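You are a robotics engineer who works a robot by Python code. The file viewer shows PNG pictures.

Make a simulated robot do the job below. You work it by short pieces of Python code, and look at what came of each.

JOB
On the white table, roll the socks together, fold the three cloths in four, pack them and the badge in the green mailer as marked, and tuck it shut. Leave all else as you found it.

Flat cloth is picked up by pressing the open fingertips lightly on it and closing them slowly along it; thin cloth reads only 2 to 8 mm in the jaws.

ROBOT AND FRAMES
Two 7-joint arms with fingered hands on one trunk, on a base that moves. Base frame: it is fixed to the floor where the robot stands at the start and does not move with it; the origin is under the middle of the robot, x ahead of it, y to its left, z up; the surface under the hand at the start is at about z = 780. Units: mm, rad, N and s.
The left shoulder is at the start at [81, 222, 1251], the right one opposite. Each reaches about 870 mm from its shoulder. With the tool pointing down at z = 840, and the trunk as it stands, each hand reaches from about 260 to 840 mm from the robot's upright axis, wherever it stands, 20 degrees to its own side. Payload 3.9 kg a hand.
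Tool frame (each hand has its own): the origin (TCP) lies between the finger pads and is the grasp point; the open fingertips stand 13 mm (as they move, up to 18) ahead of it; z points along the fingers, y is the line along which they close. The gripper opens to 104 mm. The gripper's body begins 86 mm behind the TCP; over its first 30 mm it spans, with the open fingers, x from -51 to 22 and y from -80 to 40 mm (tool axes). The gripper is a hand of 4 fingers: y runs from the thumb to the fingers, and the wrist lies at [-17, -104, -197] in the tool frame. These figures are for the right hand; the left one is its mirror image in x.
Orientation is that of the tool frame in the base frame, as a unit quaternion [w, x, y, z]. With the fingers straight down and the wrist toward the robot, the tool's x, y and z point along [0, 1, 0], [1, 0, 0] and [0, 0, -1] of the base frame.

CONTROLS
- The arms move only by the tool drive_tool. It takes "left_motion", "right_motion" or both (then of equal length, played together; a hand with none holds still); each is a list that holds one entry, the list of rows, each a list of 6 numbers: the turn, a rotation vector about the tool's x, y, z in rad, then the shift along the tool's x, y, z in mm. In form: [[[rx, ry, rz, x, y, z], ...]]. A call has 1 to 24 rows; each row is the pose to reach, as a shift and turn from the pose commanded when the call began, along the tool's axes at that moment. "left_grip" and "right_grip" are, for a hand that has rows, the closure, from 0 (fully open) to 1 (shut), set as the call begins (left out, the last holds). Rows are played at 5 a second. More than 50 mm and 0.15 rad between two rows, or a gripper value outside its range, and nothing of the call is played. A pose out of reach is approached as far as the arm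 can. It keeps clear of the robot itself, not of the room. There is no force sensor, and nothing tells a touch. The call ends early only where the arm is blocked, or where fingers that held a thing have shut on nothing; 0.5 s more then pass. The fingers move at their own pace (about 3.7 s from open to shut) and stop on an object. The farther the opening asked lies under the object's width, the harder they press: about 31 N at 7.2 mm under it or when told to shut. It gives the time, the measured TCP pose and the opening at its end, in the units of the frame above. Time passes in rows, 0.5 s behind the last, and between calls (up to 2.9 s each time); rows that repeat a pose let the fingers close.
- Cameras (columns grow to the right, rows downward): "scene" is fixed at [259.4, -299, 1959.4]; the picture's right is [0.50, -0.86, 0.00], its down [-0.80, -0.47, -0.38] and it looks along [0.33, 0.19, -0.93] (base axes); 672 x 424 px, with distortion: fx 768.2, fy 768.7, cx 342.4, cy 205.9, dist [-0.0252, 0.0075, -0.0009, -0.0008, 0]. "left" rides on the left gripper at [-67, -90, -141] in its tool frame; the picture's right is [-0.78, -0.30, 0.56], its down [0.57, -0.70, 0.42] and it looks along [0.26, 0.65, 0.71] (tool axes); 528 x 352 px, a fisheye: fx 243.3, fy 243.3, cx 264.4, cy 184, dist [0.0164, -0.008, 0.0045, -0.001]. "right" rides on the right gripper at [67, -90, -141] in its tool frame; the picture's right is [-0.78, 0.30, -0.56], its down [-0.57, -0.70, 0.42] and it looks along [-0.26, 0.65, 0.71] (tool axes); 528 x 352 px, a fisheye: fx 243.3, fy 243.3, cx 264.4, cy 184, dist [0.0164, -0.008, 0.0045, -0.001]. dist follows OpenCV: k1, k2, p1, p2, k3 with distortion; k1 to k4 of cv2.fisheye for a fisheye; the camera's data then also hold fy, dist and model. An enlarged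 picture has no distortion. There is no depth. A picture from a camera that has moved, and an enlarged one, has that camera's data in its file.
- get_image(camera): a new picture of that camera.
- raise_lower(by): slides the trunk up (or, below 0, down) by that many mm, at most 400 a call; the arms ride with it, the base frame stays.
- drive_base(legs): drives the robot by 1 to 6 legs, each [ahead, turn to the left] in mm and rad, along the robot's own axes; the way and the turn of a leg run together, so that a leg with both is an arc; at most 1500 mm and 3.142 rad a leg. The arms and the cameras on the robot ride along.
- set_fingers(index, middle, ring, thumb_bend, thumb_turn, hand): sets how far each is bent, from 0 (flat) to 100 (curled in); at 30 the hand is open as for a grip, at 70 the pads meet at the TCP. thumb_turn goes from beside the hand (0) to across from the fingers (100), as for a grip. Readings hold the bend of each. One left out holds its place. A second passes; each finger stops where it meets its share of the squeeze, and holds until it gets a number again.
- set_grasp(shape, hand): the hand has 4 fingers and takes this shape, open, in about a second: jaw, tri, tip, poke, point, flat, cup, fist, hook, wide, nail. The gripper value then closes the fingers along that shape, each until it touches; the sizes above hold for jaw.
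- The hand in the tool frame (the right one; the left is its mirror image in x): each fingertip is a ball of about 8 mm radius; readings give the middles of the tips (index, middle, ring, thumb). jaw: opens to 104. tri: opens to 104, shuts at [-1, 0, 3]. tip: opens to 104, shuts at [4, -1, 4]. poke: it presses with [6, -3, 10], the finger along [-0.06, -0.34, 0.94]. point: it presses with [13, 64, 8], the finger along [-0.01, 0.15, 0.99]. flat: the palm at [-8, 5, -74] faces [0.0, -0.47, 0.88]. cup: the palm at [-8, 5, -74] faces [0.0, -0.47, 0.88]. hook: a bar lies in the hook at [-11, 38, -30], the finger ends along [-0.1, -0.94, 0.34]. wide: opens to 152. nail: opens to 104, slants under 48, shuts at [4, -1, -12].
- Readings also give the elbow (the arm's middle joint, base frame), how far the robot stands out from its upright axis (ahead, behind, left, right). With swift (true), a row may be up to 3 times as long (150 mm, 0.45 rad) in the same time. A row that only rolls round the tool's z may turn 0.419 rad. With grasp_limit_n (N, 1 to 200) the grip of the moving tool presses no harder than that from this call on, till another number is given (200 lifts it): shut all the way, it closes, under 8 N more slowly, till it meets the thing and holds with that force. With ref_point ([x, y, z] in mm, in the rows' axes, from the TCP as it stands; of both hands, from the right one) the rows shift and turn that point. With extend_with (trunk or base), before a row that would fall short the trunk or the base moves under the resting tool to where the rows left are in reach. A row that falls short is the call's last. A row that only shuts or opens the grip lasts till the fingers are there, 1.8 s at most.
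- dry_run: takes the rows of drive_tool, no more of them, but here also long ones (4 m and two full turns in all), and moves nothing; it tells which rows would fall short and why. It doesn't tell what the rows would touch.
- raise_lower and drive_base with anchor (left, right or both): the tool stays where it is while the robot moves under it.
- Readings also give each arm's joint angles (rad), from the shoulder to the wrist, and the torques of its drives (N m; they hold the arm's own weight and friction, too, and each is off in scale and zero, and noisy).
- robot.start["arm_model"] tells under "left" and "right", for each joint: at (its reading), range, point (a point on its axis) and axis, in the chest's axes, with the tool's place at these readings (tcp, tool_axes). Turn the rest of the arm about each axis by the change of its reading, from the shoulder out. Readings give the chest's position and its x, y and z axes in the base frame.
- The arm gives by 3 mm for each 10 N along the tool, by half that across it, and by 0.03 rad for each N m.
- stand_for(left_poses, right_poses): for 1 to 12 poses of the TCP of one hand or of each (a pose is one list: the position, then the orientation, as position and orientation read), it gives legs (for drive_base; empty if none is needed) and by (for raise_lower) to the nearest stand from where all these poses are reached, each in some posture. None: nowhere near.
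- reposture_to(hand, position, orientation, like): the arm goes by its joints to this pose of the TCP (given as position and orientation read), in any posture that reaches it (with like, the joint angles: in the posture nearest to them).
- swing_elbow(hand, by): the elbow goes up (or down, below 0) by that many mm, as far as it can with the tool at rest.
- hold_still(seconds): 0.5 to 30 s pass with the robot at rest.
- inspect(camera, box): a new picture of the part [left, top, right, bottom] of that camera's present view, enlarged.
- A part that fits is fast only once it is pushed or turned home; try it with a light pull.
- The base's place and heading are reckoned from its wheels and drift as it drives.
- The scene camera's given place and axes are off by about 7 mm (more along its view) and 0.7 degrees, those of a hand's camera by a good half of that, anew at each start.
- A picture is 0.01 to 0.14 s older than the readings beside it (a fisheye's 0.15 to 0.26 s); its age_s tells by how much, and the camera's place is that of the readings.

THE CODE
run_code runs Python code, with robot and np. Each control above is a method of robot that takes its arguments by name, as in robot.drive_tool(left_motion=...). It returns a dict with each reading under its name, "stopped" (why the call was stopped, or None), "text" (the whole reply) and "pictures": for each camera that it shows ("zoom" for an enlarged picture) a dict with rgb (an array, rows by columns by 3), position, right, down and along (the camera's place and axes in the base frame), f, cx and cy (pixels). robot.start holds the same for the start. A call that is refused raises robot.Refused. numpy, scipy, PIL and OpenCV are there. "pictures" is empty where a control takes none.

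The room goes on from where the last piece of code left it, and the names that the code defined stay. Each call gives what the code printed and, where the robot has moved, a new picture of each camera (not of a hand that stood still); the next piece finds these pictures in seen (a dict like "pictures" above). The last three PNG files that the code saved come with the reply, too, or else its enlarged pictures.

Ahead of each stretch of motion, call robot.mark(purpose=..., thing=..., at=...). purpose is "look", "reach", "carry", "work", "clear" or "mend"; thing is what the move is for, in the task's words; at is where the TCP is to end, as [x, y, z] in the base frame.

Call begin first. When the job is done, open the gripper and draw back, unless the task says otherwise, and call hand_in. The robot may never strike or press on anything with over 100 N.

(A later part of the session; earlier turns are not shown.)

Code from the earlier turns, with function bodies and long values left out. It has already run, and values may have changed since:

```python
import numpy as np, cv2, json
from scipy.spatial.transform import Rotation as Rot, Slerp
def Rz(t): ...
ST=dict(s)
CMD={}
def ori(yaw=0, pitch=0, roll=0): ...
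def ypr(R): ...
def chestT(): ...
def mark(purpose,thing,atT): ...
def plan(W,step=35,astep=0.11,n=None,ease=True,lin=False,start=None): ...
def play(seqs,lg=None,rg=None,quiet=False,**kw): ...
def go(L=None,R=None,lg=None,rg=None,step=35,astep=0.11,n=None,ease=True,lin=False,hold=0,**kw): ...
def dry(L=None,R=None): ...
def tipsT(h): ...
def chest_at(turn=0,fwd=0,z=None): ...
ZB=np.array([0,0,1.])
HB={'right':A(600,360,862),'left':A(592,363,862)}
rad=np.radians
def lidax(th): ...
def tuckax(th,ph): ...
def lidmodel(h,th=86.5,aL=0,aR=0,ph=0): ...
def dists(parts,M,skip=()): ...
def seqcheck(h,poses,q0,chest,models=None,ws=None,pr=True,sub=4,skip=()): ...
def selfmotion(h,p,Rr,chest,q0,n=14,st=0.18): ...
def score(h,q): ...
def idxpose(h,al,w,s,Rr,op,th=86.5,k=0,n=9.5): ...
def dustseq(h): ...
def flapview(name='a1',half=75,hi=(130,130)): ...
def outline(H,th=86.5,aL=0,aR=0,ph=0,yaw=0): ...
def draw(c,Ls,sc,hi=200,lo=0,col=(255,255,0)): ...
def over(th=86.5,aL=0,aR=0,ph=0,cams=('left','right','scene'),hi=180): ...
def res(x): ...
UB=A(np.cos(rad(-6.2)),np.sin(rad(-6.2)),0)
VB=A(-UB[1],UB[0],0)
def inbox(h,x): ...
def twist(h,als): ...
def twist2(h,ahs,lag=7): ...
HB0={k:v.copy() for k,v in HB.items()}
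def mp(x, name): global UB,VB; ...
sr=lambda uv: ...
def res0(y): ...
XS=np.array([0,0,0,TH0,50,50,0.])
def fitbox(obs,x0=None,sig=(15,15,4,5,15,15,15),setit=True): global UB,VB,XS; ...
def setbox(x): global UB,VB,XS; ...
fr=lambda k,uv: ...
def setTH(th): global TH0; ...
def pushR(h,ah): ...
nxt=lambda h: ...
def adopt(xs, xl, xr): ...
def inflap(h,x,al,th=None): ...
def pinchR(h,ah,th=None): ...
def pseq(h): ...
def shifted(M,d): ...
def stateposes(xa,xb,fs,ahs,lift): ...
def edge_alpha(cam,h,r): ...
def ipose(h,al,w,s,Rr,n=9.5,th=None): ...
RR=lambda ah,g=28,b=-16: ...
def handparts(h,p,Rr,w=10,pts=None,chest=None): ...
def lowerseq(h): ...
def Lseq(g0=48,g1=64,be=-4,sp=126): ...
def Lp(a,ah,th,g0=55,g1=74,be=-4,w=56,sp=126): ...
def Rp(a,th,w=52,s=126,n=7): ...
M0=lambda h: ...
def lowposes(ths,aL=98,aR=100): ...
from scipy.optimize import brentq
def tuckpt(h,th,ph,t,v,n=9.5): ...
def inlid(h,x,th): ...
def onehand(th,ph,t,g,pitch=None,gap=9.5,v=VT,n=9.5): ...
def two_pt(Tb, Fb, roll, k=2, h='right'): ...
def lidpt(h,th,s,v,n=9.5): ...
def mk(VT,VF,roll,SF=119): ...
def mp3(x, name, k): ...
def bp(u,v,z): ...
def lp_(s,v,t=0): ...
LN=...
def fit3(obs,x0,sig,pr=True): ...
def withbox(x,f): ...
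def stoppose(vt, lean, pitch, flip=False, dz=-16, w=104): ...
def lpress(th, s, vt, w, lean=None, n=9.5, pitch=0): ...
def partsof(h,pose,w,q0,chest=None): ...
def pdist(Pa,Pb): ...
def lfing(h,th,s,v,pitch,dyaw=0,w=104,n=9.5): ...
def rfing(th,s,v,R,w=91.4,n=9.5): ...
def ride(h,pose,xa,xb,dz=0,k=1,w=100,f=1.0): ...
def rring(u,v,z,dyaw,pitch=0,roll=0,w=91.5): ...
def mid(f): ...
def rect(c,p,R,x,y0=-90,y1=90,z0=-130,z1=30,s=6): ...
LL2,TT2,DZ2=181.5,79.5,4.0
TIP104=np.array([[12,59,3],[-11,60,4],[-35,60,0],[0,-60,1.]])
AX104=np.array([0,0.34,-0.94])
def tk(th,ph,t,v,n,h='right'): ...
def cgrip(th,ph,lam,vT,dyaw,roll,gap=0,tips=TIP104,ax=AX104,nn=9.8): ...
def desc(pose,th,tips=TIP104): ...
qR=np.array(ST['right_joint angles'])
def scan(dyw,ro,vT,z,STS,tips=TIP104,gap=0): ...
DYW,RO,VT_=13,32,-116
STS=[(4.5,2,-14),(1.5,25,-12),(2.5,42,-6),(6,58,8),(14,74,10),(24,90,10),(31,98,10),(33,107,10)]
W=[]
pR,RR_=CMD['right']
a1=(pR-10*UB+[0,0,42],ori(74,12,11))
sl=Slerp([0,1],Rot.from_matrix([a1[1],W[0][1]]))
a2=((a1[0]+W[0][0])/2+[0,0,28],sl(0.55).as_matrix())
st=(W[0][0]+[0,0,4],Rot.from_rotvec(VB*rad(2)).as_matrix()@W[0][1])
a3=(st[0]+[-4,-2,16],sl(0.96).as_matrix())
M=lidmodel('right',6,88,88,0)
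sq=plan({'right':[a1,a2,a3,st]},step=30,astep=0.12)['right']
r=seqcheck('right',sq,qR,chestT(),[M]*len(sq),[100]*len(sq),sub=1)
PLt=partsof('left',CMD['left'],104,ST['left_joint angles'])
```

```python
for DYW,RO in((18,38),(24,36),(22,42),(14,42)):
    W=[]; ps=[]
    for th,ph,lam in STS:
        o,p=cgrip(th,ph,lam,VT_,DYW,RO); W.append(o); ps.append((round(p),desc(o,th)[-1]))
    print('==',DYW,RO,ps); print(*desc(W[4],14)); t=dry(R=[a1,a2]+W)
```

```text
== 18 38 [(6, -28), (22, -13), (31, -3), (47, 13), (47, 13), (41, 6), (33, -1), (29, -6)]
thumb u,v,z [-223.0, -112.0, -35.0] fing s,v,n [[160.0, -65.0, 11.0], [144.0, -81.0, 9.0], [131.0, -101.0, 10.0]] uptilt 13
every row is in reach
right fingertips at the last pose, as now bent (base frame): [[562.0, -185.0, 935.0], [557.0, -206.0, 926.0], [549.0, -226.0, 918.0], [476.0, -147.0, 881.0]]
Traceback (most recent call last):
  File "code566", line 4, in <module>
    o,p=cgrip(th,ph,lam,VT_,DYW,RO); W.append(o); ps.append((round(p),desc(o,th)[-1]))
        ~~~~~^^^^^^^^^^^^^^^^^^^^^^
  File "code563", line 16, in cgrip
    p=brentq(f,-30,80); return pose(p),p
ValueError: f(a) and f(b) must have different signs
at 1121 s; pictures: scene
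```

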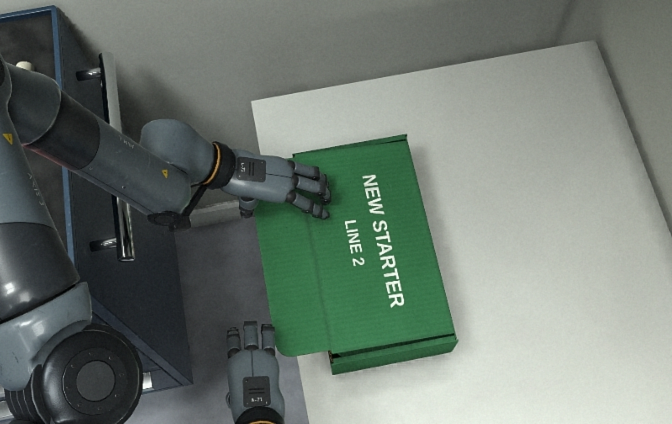

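```python
DYW,RO=18,38
st,_=cgrip(4.5,-3,-14,VT_,DYW,RO)
sl=Slerp([0,1],Rot.from_matrix([a1[1],st[1]]))
a2=((a1[0]+st[0])/2+[0,0,28],sl(0.55).as_matrix()); a3=(st[0]+[-4,-2,18],sl(0.97).as_matrix())
sq=plan({'right':[a1,a2,a3,st]},step=28,astep=0.12)['right']
r=seqcheck('right',sq,qR,chestT(),[lidmodel('right',6,88,88,0)]*len(sq),[100]*len(sq),sub=1,pr=False)
print([min(dists(x[3],lidmodel('right',6,88,88,0))[k][0] for k in('lid','tuck')) for x in r])
t=dry(R=[a1,a2,a3,st])
if 'every row' in t:
    mark('reach','tuck flap of the green mailer',st[0])
    play({'right':sq},rg=0); P=over(5.5,88,88,0)
```

```text
[9, 21, 22, 26, 32, 36, 36, 35, 23, 20, 17, 2]
every row is in reach
right fingertips at the last pose, as now bent (base frame): [[530.0, -153.0, 910.0], [522.0, -170.0, 896.0], [511.0, -186.0, 884.0], [434.0, -104.0, 897.0]]
right p [418.9 271.4 903.6] ypr [15.7  3.5 37.4] w 95.4 dcmd [1.2 1.9 0.9] elb [ 316.7 -232.1 1023.1] q [0.64, -0.04, -1.49, 1.55, -0.13, -0.95, 1.84]
chest [  80.9  -63.2 1256.2] head -1.4 t 1124.1 stopped None
at 1126 s; pictures: scene, right, left, a1.png, a2.png, a3.png
```

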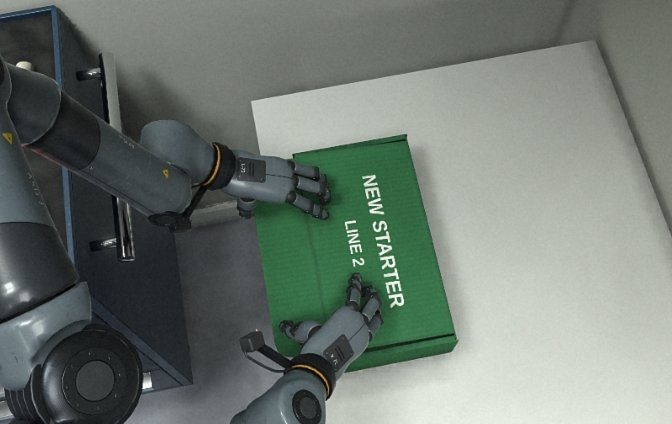

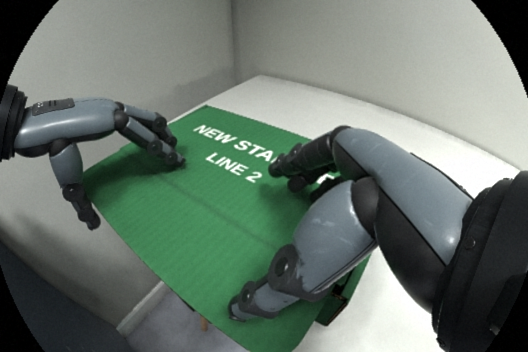

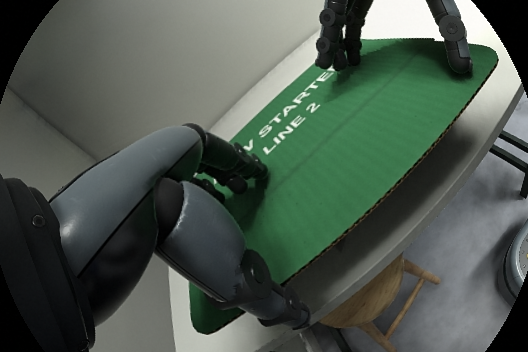

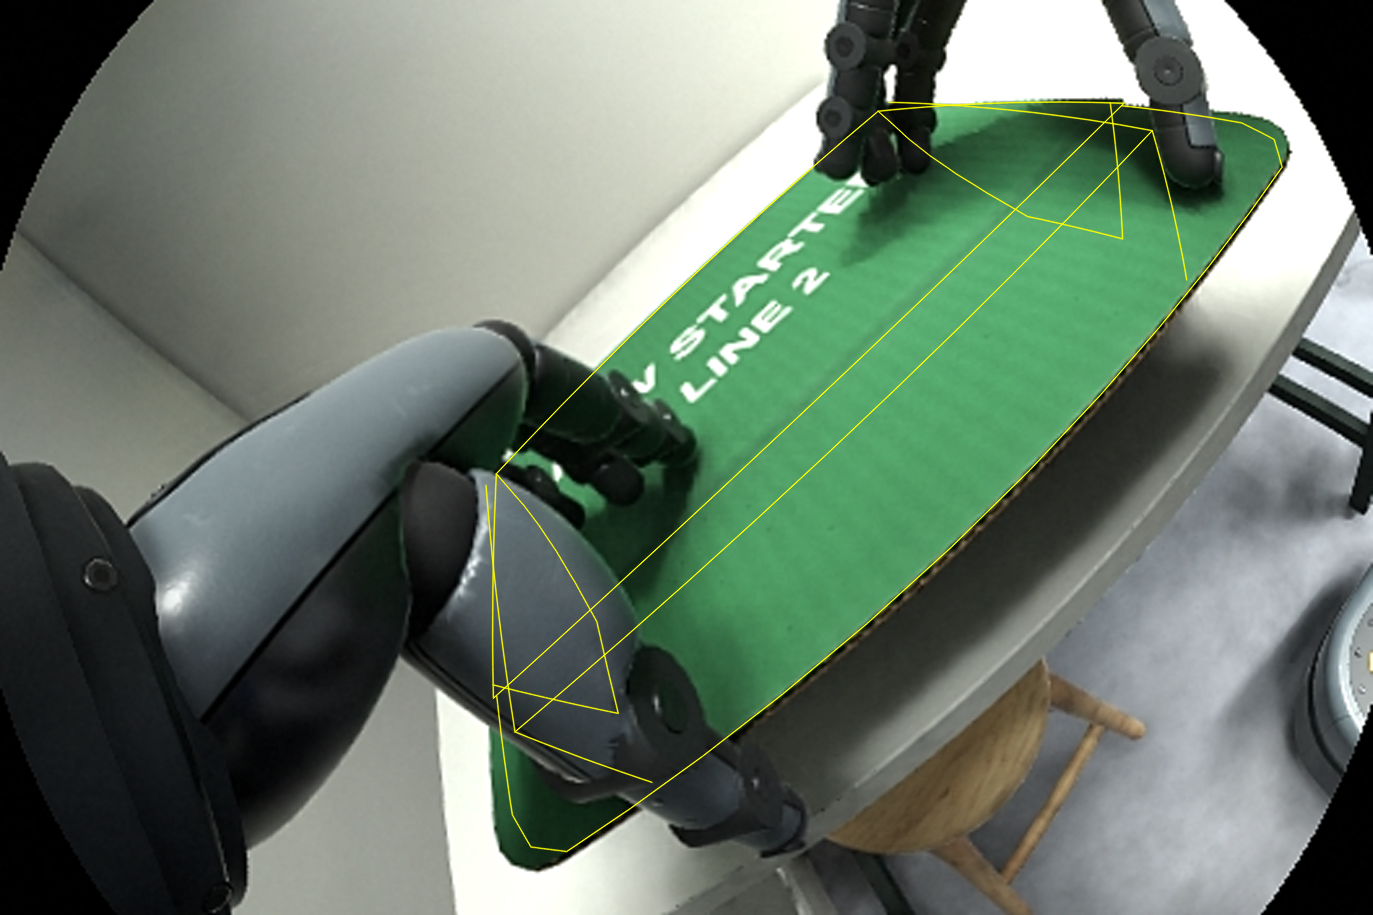

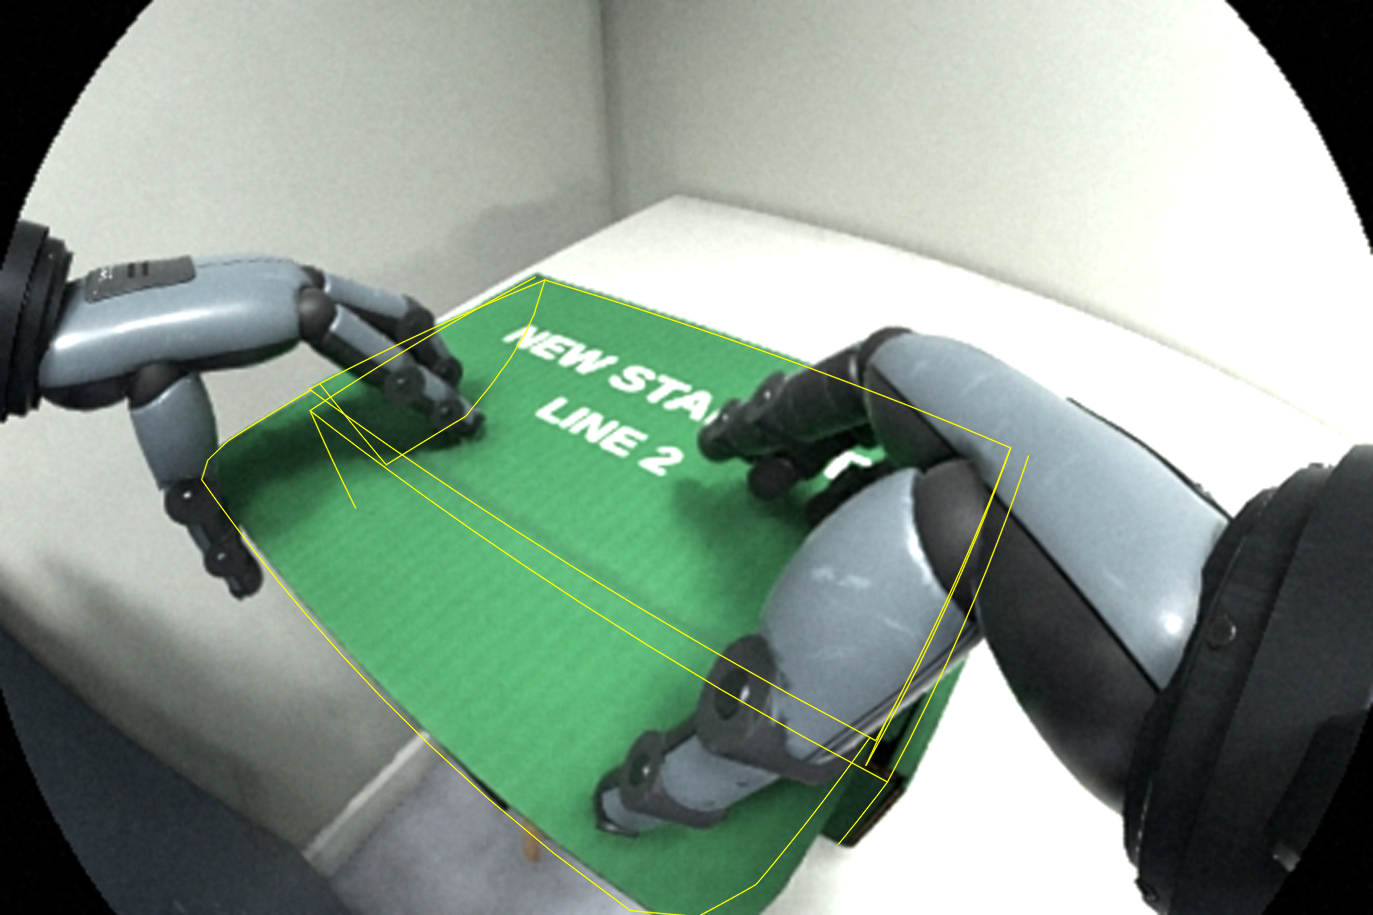

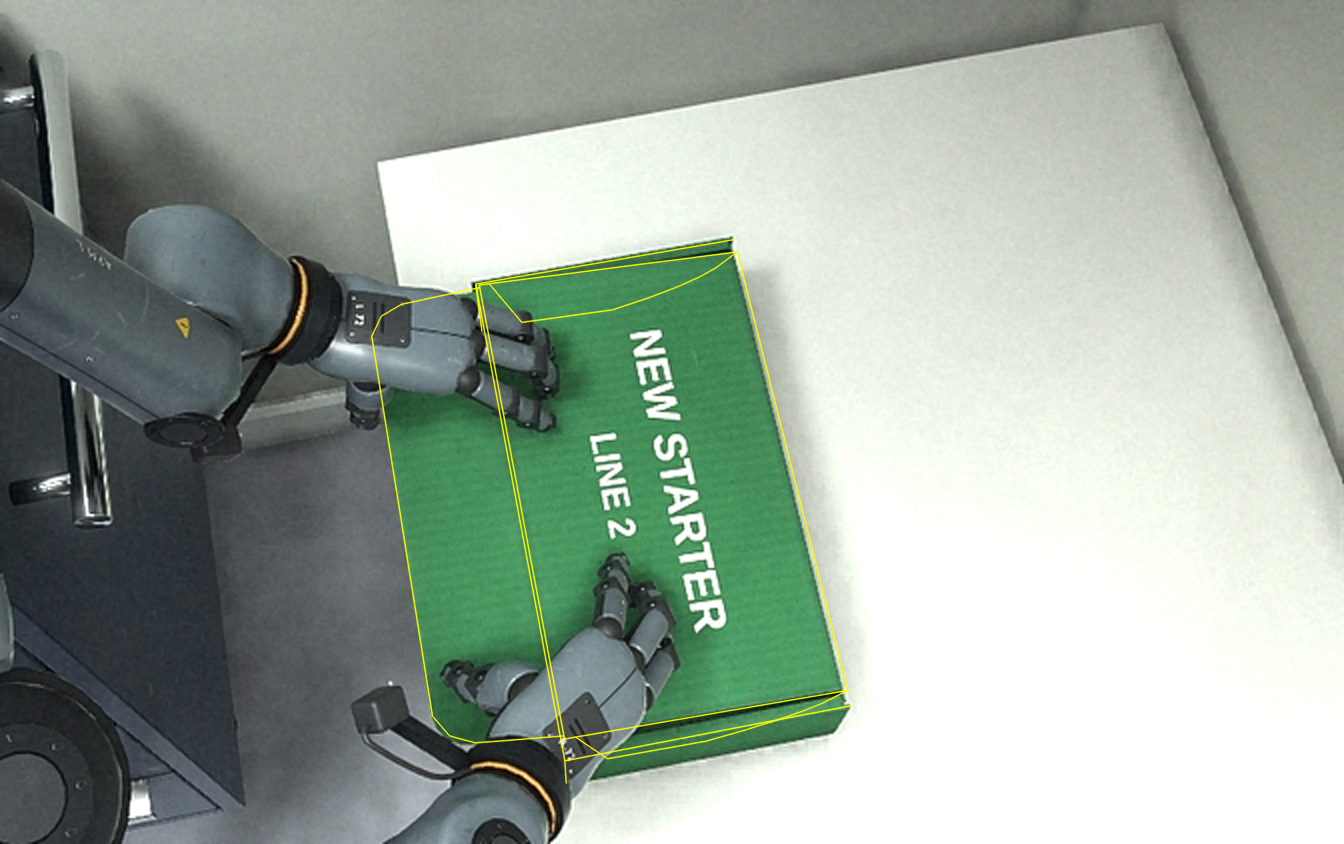

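```python
print(ST['right_bend'],((tipsT('right')-CMD['right'][0])@CMD['right'][1]).round(1).tolist())
XTG=XS.copy(); ps,Rs=stoppose(-12,0,0,dz=-17); ps=ps+2*UB
pL,RL=CMD['left']; qL=np.array(ST['left_joint angles']); qR=np.array(ST['right_joint angles'])
WL=[(pL-8*UB+[0,0,42],ori(-16,8,1)),(np.array([500,425,962.]),ori(-48,3,0)),(np.array([ps[0]-5,ps[1]+25,925.]),ori(-82,0,0)),(ps+7*UB+[0,0,28],Rs),(ps,Rs)]
sq=plan({'left':WL},step=34,astep=0.12)['left']
r=seqcheck('left',sq,qL,chestT(),[lidmodel('left',7,88,88,0)]*len(sq),[104]*len(sq),sub=1)
PRt=partsof('right',CMD['right'],104,qR); print([pdist(x[3],PRt) for x in r])
Wc=[cgrip(*s_,VT_,DYW,RO)[0] for s_ in STS]
print([pdist(r[-1][3],partsof('right',o,104,qR)) for o in Wc])
t=dry(L=WL)
```

```text
[30.0, 30.0, 30.0, 37.0, 98.0] [[14.1, 60.8, 3.3], [-9.3, 60.1, 4.0], [-33.7, 61.5, 1.5], [1.8, -58.3, 0.8]]
0 [384. 440. 904.] [-13.  10.   1.] err 0 mg 0.29 4 [0.88, 2.27, -2.11, 2.23, 1.21, 0.4, 0.08] {'lid': (18, 'middle'), 'tuck': (10, 'thumbtip')}
1 [382. 440. 928.] [-17.   8.   1.] err 0 mg 0.24 2 [0.75, 2.32, -1.98, 2.22, 0.93, 0.43, 0.34] {'tuck': (20, 'thumbtip')}
2 [395. 439. 940.] [-24.   7.   1.] err 0 mg 0.26 2 [0.64, 2.31, -1.85, 2.16, 0.72, 0.49, 0.52] {'tuck': (26, 'thumbtip')}
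3 [419. 437. 950.] [-30.   6.   1.] err 0 mg 0.3 2 [0.55, 2.26, -1.7, 2.07, 0.54, 0.54, 0.69] {}
4 [450. 433. 957.] [-37.   5.   1.] err 0 mg 0.37 2 [0.47, 2.19, -1.54, 1.95, 0.35, 0.6, 0.87] {}
5 [481. 429. 961.] [-43.   4.   0.] err 0 mg 0.47 2 [0.42, 2.1, -1.39, 1.81, 0.15, 0.68, 1.04] {}
6 [506. 423. 962.] [-50.   3.   0.] err 0 mg 0.57 2 [0.4, 2.0, -1.27, 1.67, -0.04, 0.78, 1.16] {}
7 [530. 408. 959.] [-56.   2.   0.] err 0 mg 0.68 2 [0.43, 1.89, -1.19, 1.56, -0.22, 0.86, 1.26] {}
8 [554. 385. 954.] [-63.   2.   0.] err 0 mg 0.8 2 [0.5, 1.76, -1.15, 1.47, -0.4, 0.94, 1.33] {}
9 [577. 357. 946.] [-69.   1.   0.] err 0 mg 0.93 2 [0.59, 1.64, -1.14, 1.39, -0.55, 1.01, 1.38] {}
10 [596. 331. 936.] [-76.   1.   0.] err 0 mg 0.93 6 [0.67, 1.52, -1.15, 1.31, -0.66, 1.08, 1.39] {}
11 [610. 309. 925.] [-82.  -0.   0.] err 0 mg 0.86 6 [0.74, 1.41, -1.18, 1.23, -0.73, 1.14, 1.35] {}
12 [619. 291. 899.] [-86.  -0.   0.] err 0 mg 0.85 6 [0.76, 1.32, -1.2, 1.16, -0.76, 1.15, 1.31] {'lid': (27, 'thumbtip'), 'box': (27, 'thumbtip')}
13 [620. 285. 868.] [-88.  -0.   0.] err 0 mg 0.85 6 [0.75, 1.24, -1.22, 1.08, -0.77, 1.15, 1.25] {'lid': (11, 'thumbtip'), 'dustR': (25, 'index'), 'box': (11, 'index')}
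14 [614. 285. 850.] [-88.  -0.   0.] err 0 mg 0.88 6 [0.73, 1.22, -1.23, 1.06, -0.77, 1.13, 1.22] {'lid': (1, 'index2'), 'dustR': (20, 'index2'), 'box': (1, 'index2')}
[(111, 'index2', 'index'), (111, 'index', 'index'), (105, 'index', 'index'), (98, 'index', 'index'), (94, 'index', 'index'), (95, 'index', 'index2'), (96, 'index', 'index2'), (95, 'index', 'index2'), (95, 'index', 'index2'), (101, 'index2', 'index2'), (107, 'index2', 'middle2'), (107, 'index2', 'ring2'), (109, 'index2', 'ring2'), (106, 'index2', 'ring2'), (97, 'cam', 'index2')]
[(99, 'cam', 'index2'), (108, 'index2', 'ring2'), (113, 'index2', 'ring2'), (122, 'palm', 'ring'), (105, 'palm', 'ring'), (78, 'palm', 'ring'), (60, 'palm', 'ring'), (46, 'palm', 'ring')]
every row is in reach
left fingertips at the last pose, as now bent (base frame): [[569.0, -304.0, 848.0], [584.0, -322.0, 847.0], [600.0, -339.0, 851.0], [663.0, -231.0, 850.0]]
at 1128 s; pictures: scene
```

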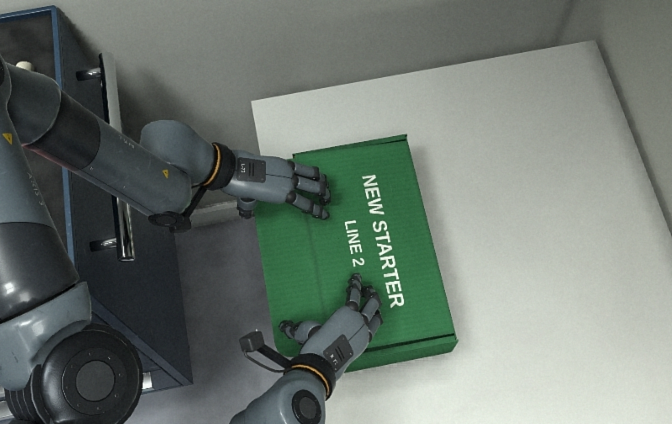

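```python
Rs=Rz(rad(1.3))@Rs; ps=ps+1.0*UB
WL[-2:]=[(ps+7*UB+[0,0,28],Rs),(ps,Rs)]
mark('reach','back wall of the green mailer',ps)
go(L=WL,step=34,astep=0.12); P=over(5.5,88,88,0)
for h in('left','right'): print(h,[(round((t-HB[h])@UB,1),round((t-HB[h])@VB),round((t-HB[h])[2],1)) for t in tipsT(h)])
```

```text
left p [616.  283.7 851.3] ypr [-86.5   0.2  -0.3] w 95.7 dcmd [ 0.6 -1.2  1.1] elb [ 315.5  397.9 1193. ] q [0.75, 1.23, -1.27, 1.07, -0.73, 1.11, 1.23]
chest [  81.2  -63.1 1256.4] head -1.4 t 1132.5 stopped None
left [(np.float64(12.2), -134, np.float64(-15.6)), (np.float64(35.2), -131, np.float64(-16.5)), (np.float64(60.1), -130, np.float64(-13.1)), (np.float64(13.1), -14, np.float64(-14.4))]
right [(np.float64(-133.8), -67, np.float64(49.2)), (np.float64(-128.0), -85, np.float64(34.5)), (np.float64(-119.0), -105, np.float64(23.2)), (np.float64(-243.1), -115, np.float64(36.9))]
at 1134 s; pictures: scene, left, a1.png, a2.png, a3.png
```

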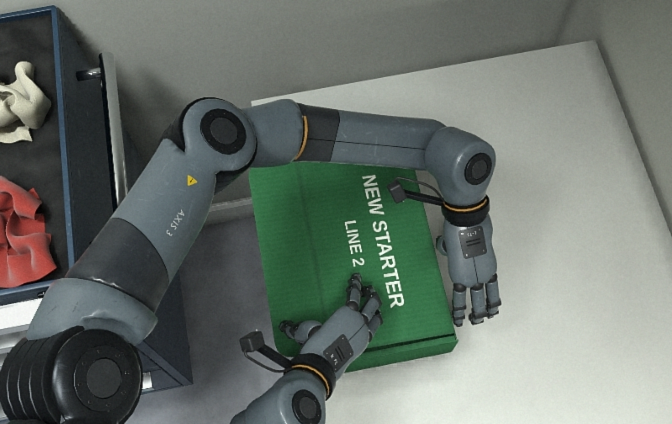

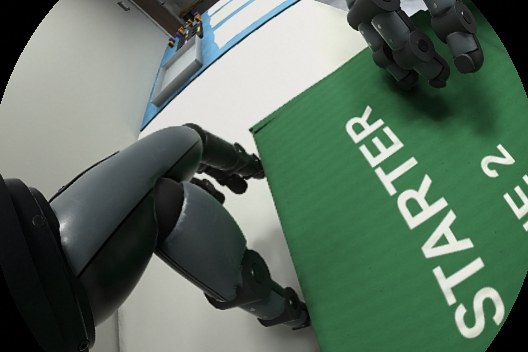

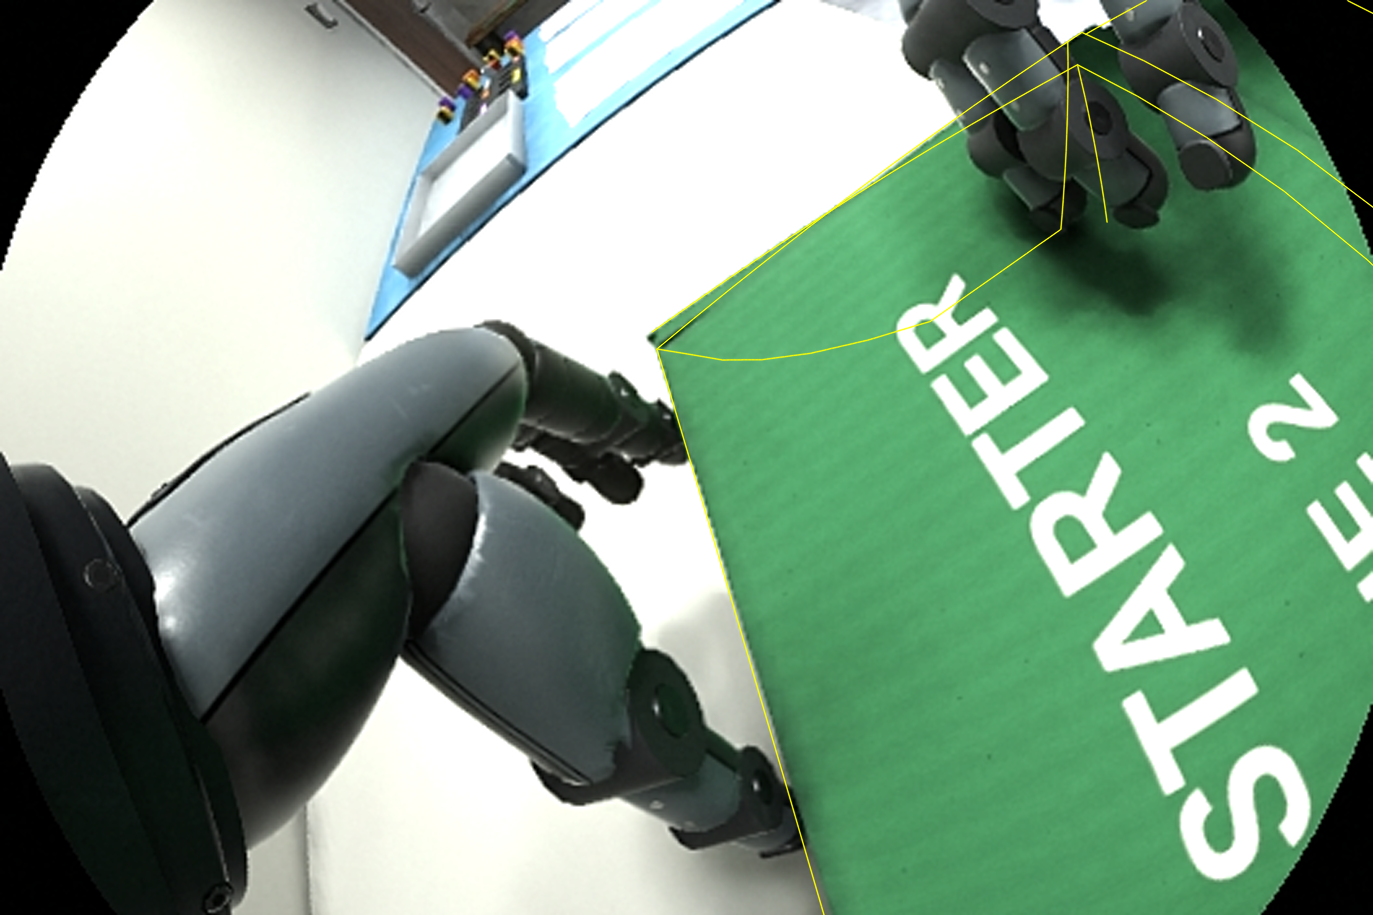

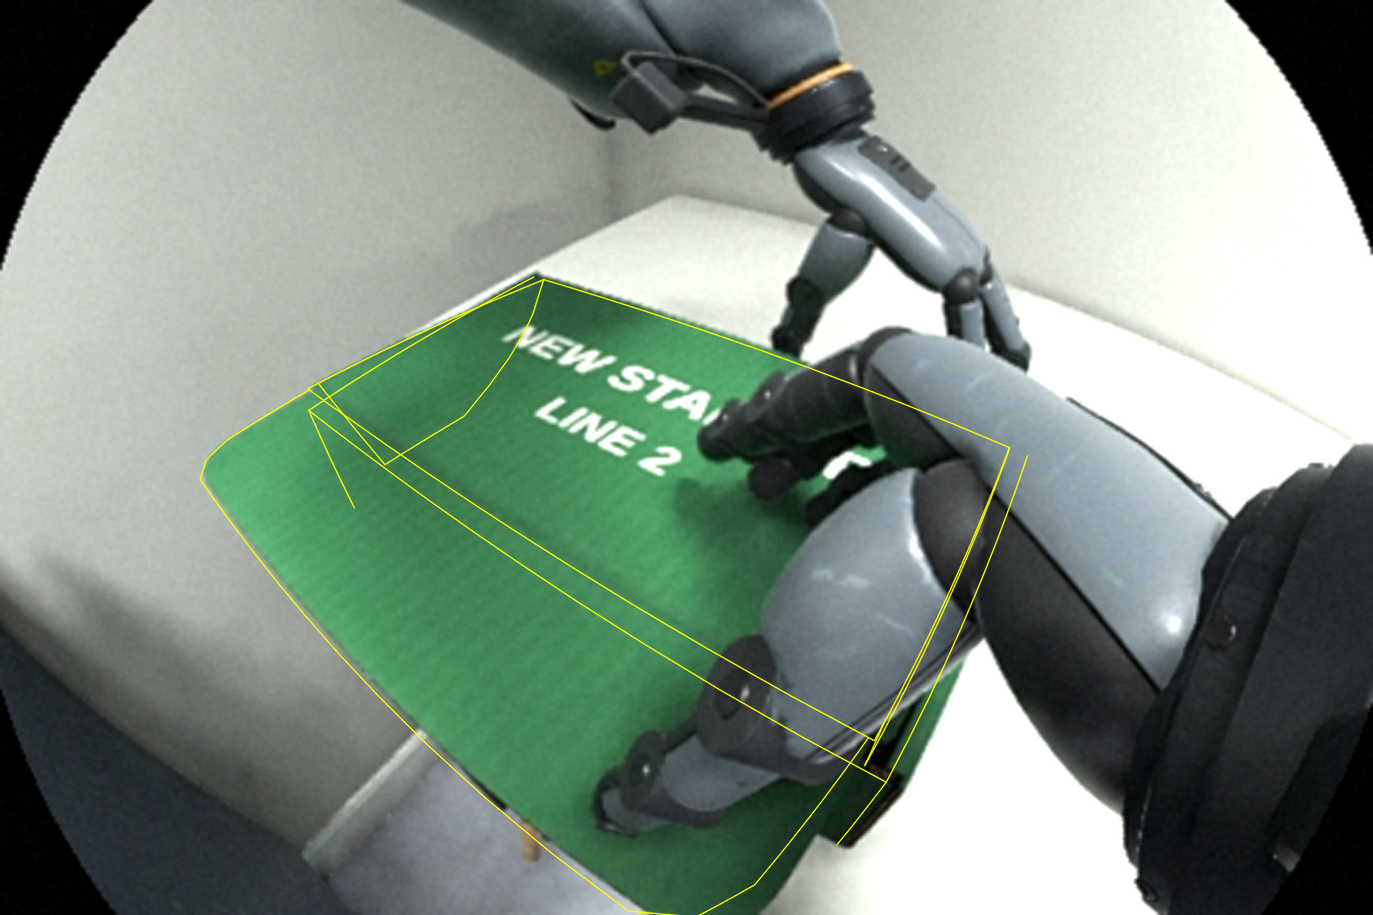

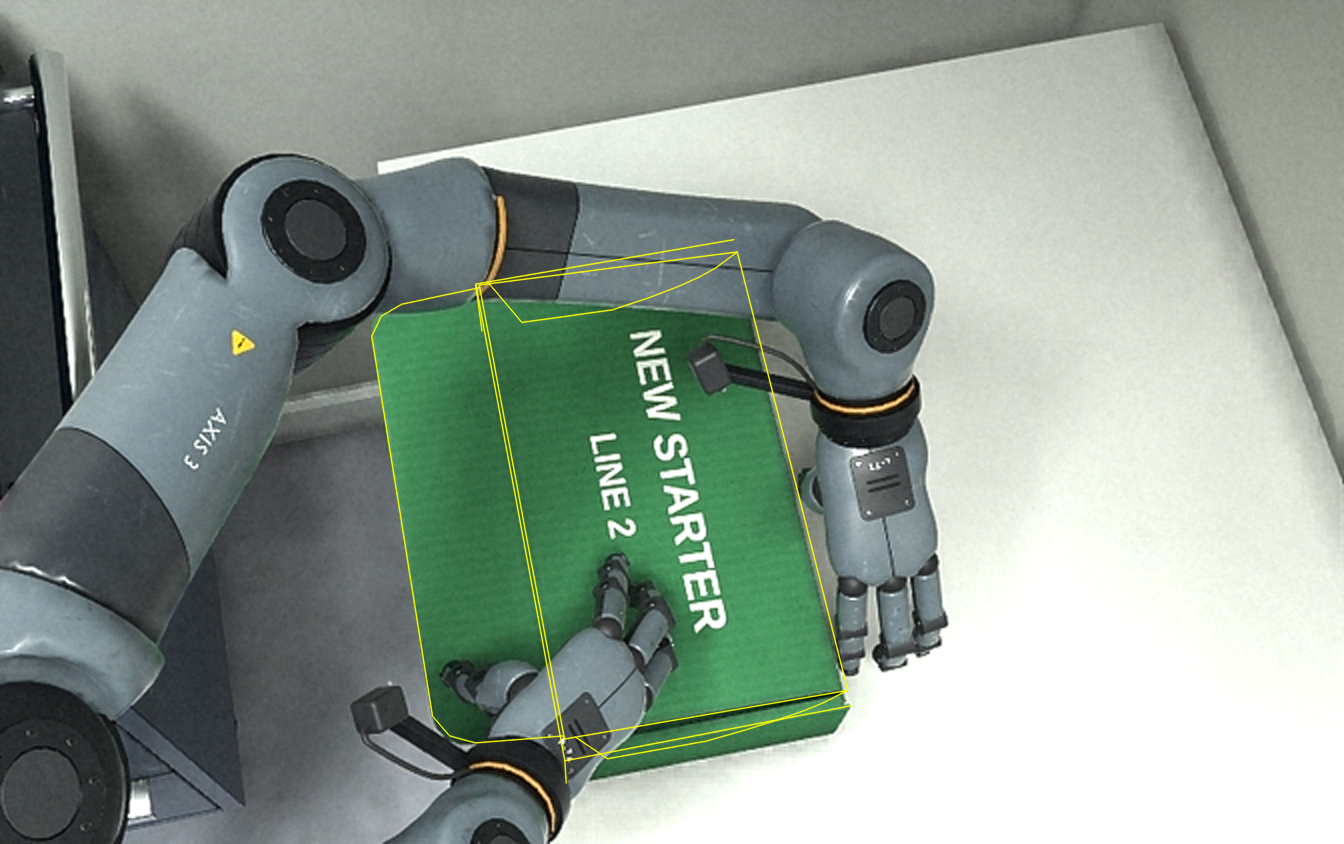

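```python
S1=[(1.5,0,-14),(1.5,12,-13),(1.5,25,-12),(2.5,42,-8)]
W=[cgrip(*s_,VT_,DYW,RO)[0] for s_ in S1]
t=dry(R=W)
if 'every row' in t:
    mark('work','tuck flap of the green mailer',W[-1][0])
    go(R=W,step=8,astep=0.06); P=over(2.5,88,88,42)
    print(ST['right_bend'],((tipsT('right')-CMD['right'][0])@CMD['right'][1]).round(1).tolist())
```

```text
every row is in reach
right fingertips at the last pose, as now bent (base frame): [[525.0, -144.0, 897.0], [520.0, -165.0, 887.0], [512.0, -187.0, 881.0], [431.0, -103.0, 836.0]]
right p [409.5 271.3 869.4] ypr [18.4 28.6 28. ] w 94.3 dcmd [-1.7  1.5  3.4] elb [ 302.8 -223.7 1015.9] q [0.61, -0.09, -1.69, 1.32, -0.74, -0.95, 2.1]
chest [  80.2  -63.7 1256.3] head -1.4 t 1139.0 stopped None
[30.0, 30.0, 29.0, 38.0, 97.0] [[15.4, 59.7, 1.6], [-8.0, 58.9, 2.3], [-32.1, 60.9, -1.4], [5.1, -55.9, -0.8]]
at 1141 s; pictures: scene, right, a1.png, a2.png, a3.png
```

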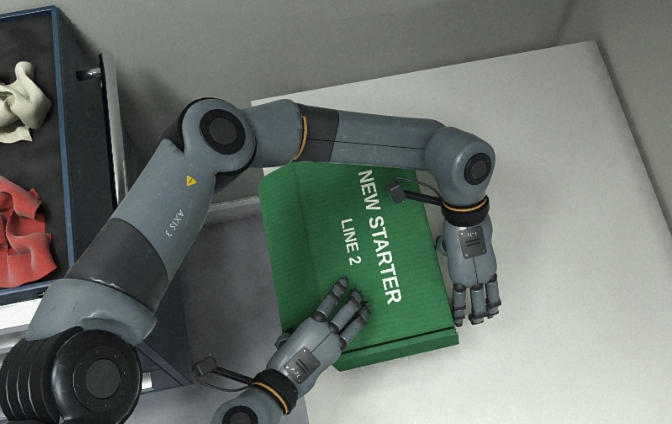

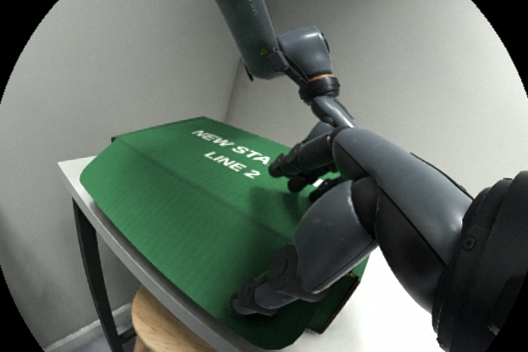

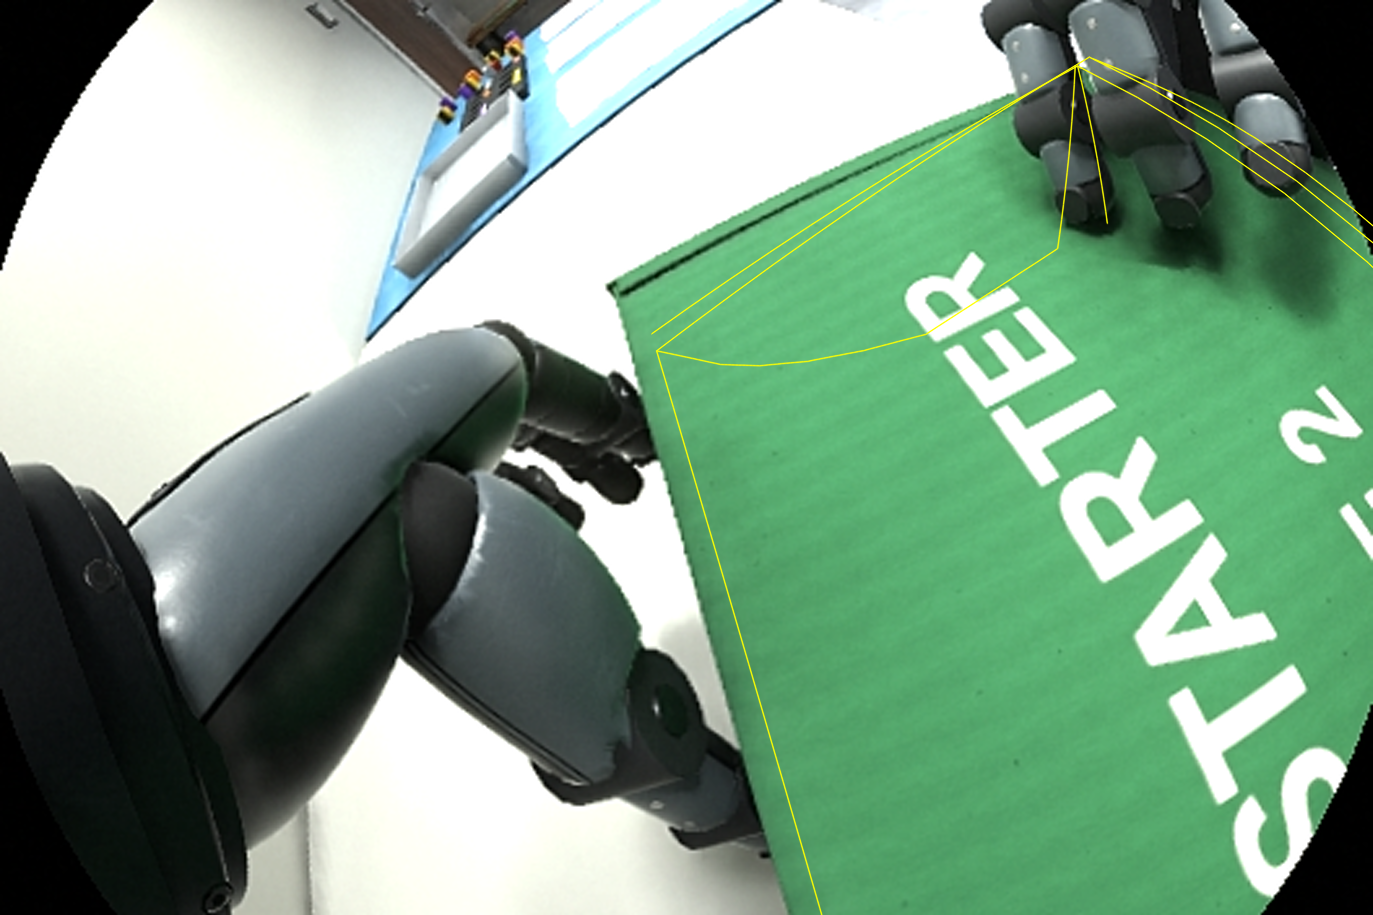

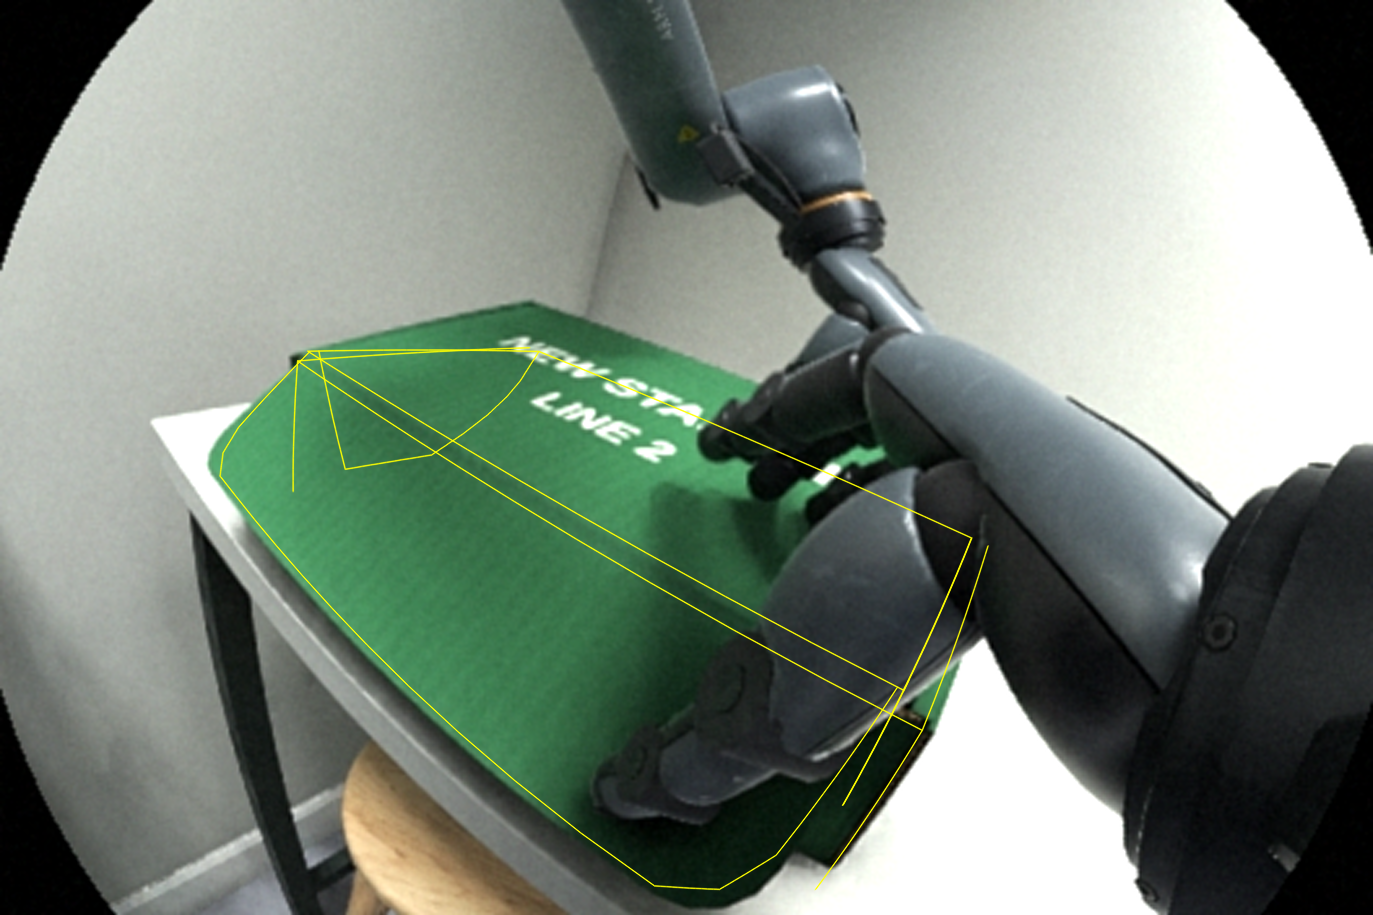

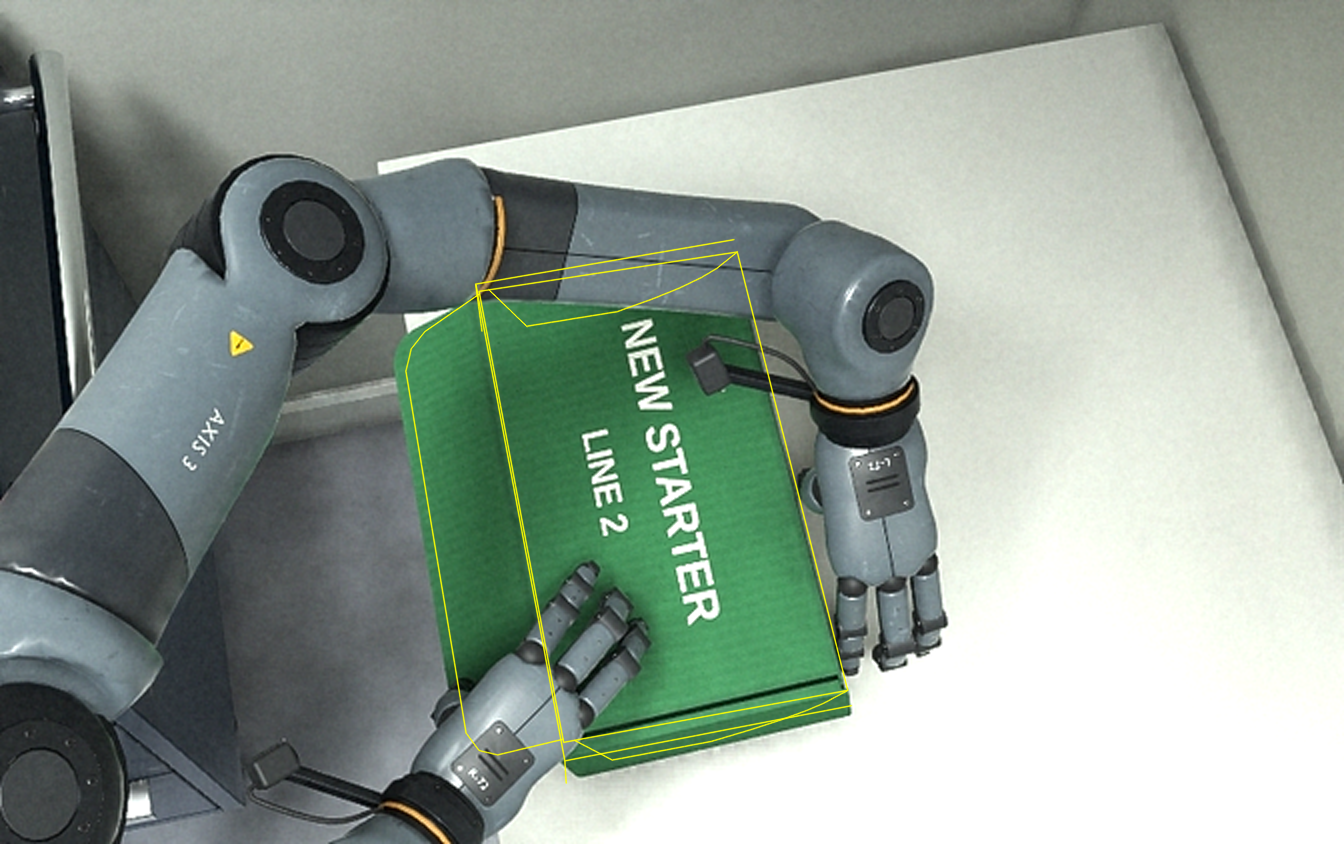

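```python
LL,TT=182.5,79.5
os_=[('scene',n,sr(uv)) for n,uv in [('Rwallb',(849,689)),('Rfootb',(851,714)),('Rfootf',(578,776))]]
ol_=[('left',n,fr('left',uv)) for n,uv in [('Rwallb',(607,286))]]
or_=[('right',n,fr('right',uv)) for n,uv in [('Lwallb',(530,301)),('Lwallf',(291,357)),('Rwallf',(932,733)),('Rfootf',(833,867))]]
ex=[('left','hinge',fr('left',(655,450))),('left','hinge',fr('left',(770,850))),('left','Rtopo',fr('left',(850,160))),
    ('right','tip',fr('right',(330,625))),('right','tip',fr('right',(560,825))),('right','crease',fr('right',(520,483))),('right','crease',fr('right',(700,588))),('right','hinge',fr('right',(700,360))),
    ('scene','tip',sr((400,400))),('scene','tip',sr((441,660)))]
LN.update({'tip':(lp_(LL,130,TT),lp_(LL,-130,TT)),'crease':(lp_(LL,160),lp_(LL,-160))})
for k in('left','right'): HB0[k]=HB0[k]+[0,0,1.5 if k=='left' else 3.0]
DZ2=1.0
X3=fit3(os_+ol_+or_+ex,[10,6,4,1,88,88,30,0,8,0],(35,35,10,1.0,15,15,15,1,8,1))
c0=mp3(X3,lp_(LL,0),'right'); e1=mp3(X3,lp_(LL,0,1),'right')-c0; e2=mp3(X3,lp_(LL,1),'right')-c0; e3=np.cross(e2,e1)
tb=tipsT('right'); print('thumb t,v,n',((tb[3]-c0)@e1).round(1),((tb[3]-c0)@e2).round(1),((tb[3]-c0)@e3).round(1))
e1=c0-mp3(X3,lp_(LL-1,0),'right'); e3=np.cross(e2,e1); print('ring s,n',(LL+(tb[2]-c0)@e1).round(1),((tb[2]-c0)@e3).round(1))
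print('front foot',mp3(X3,bp(-186,-110,-80),'right').round(1),'flat model',(HB0['right']+[7.6,6.4,0]-186*UB-110*VB-80*ZB).round(1))
```

```text
dx dy yaw th aL aR ph dz pitch roll [16.9  9.5  4.9  1.4 88.  88.  26.1  0.2  8.9  0.5] cost 15.2 [('s:Rwallb', 1.8), ('s:Rfootb', 0.9), ('s:Rfootf', 1.9), ('l:Rwallb', 1.8), ('r:Lwallb', 2.0), ('r:Lwallf', 1.4), ('r:Rwallf', 1.4), ('r:Rfootf', 1.1), ('l:hinge', 1.3), ('l:hinge', 1.9), ('l:Rtopo', 0.6), ('r:tip', 0.7), ('r:tip', 0.5), ('r:crease', 0.4), ('r:crease', 0.0), ('r:hinge', 1.4), ('s:tip', 0.9), ('s:tip', 0.9)]
thumb t,v,n 62.9 -111.4 9.7
ring s,n 123.8 7.8
front foot [429.6 258.1 784.2] flat model [418.7 257.5 785. ]
at 1141 s; pictures: none, as the robot has not moved
```

```python
setbox([16.5,9,4.7,2,88,88,42]); setTH(2); LL2,TT2=182,79.5
W=[cgrip(2,36,-15,VT_+3,DYW,RO,gap=-3)[0],cgrip(2.2,46,-10,VT_+2,DYW,RO,gap=-3)[0]]
pL,RL=CMD['left']; WL=[(pL+8*UB+[0,2.5,0],Rz(rad(0.5))@RL)]*2
t=dry(L=WL,R=W)
if 'every row' in t:
    go(L=WL,R=W,step=5,astep=0.04); P=over(2.2,88,88,44)
    print(ST['right_bend'],((tipsT('right')-CMD['right'][0])@CMD['right'][1]).round(1).tolist())
```

```text
every row is in reach
left fingertips at the last pose, as now bent (base frame): [[578.0, -310.0, 848.0], [593.0, -328.0, 847.0], [610.0, -345.0, 851.0], [670.0, -235.0, 850.0]]
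right fingertips at the last pose, as now bent (base frame): [[536.0, -153.0, 893.0], [531.0, -173.0, 883.0], [524.0, -195.0, 877.0], [444.0, -114.0, 833.0]]
left p [623.5 286.  851.7] ypr [-86.    0.1  -0.1] w 95.6 dcmd [ 0.1 -1.2  1.5] elb [ 320.8  394.6 1191. ] q [0.76, 1.21, -1.27, 1.03, -0.73, 1.12, 1.23]
right p [423.1 273.9 865.7] ypr [18.8 28.7 28.1] w 93.4 dcmd [-1.9  1.6  3.7] elb [ 308.3 -222.  1021. ] q [0.63, -0.09, -1.68, 1.28, -0.73, -0.91, 2.12]
chest [  80.1  -63.6 1256.5] head -1.4 t 1144.7 stopped None
[30.0, 30.0, 30.0, 40.0, 97.0] [[15.6, 59.8, 1.3], [-7.8, 58.9, 2.1], [-32.7, 60.5, -2.0], [5.1, -55.7, -2.0]]
at 1147 s; pictures: scene, right, left, a1.png, a2.png, a3.png
```

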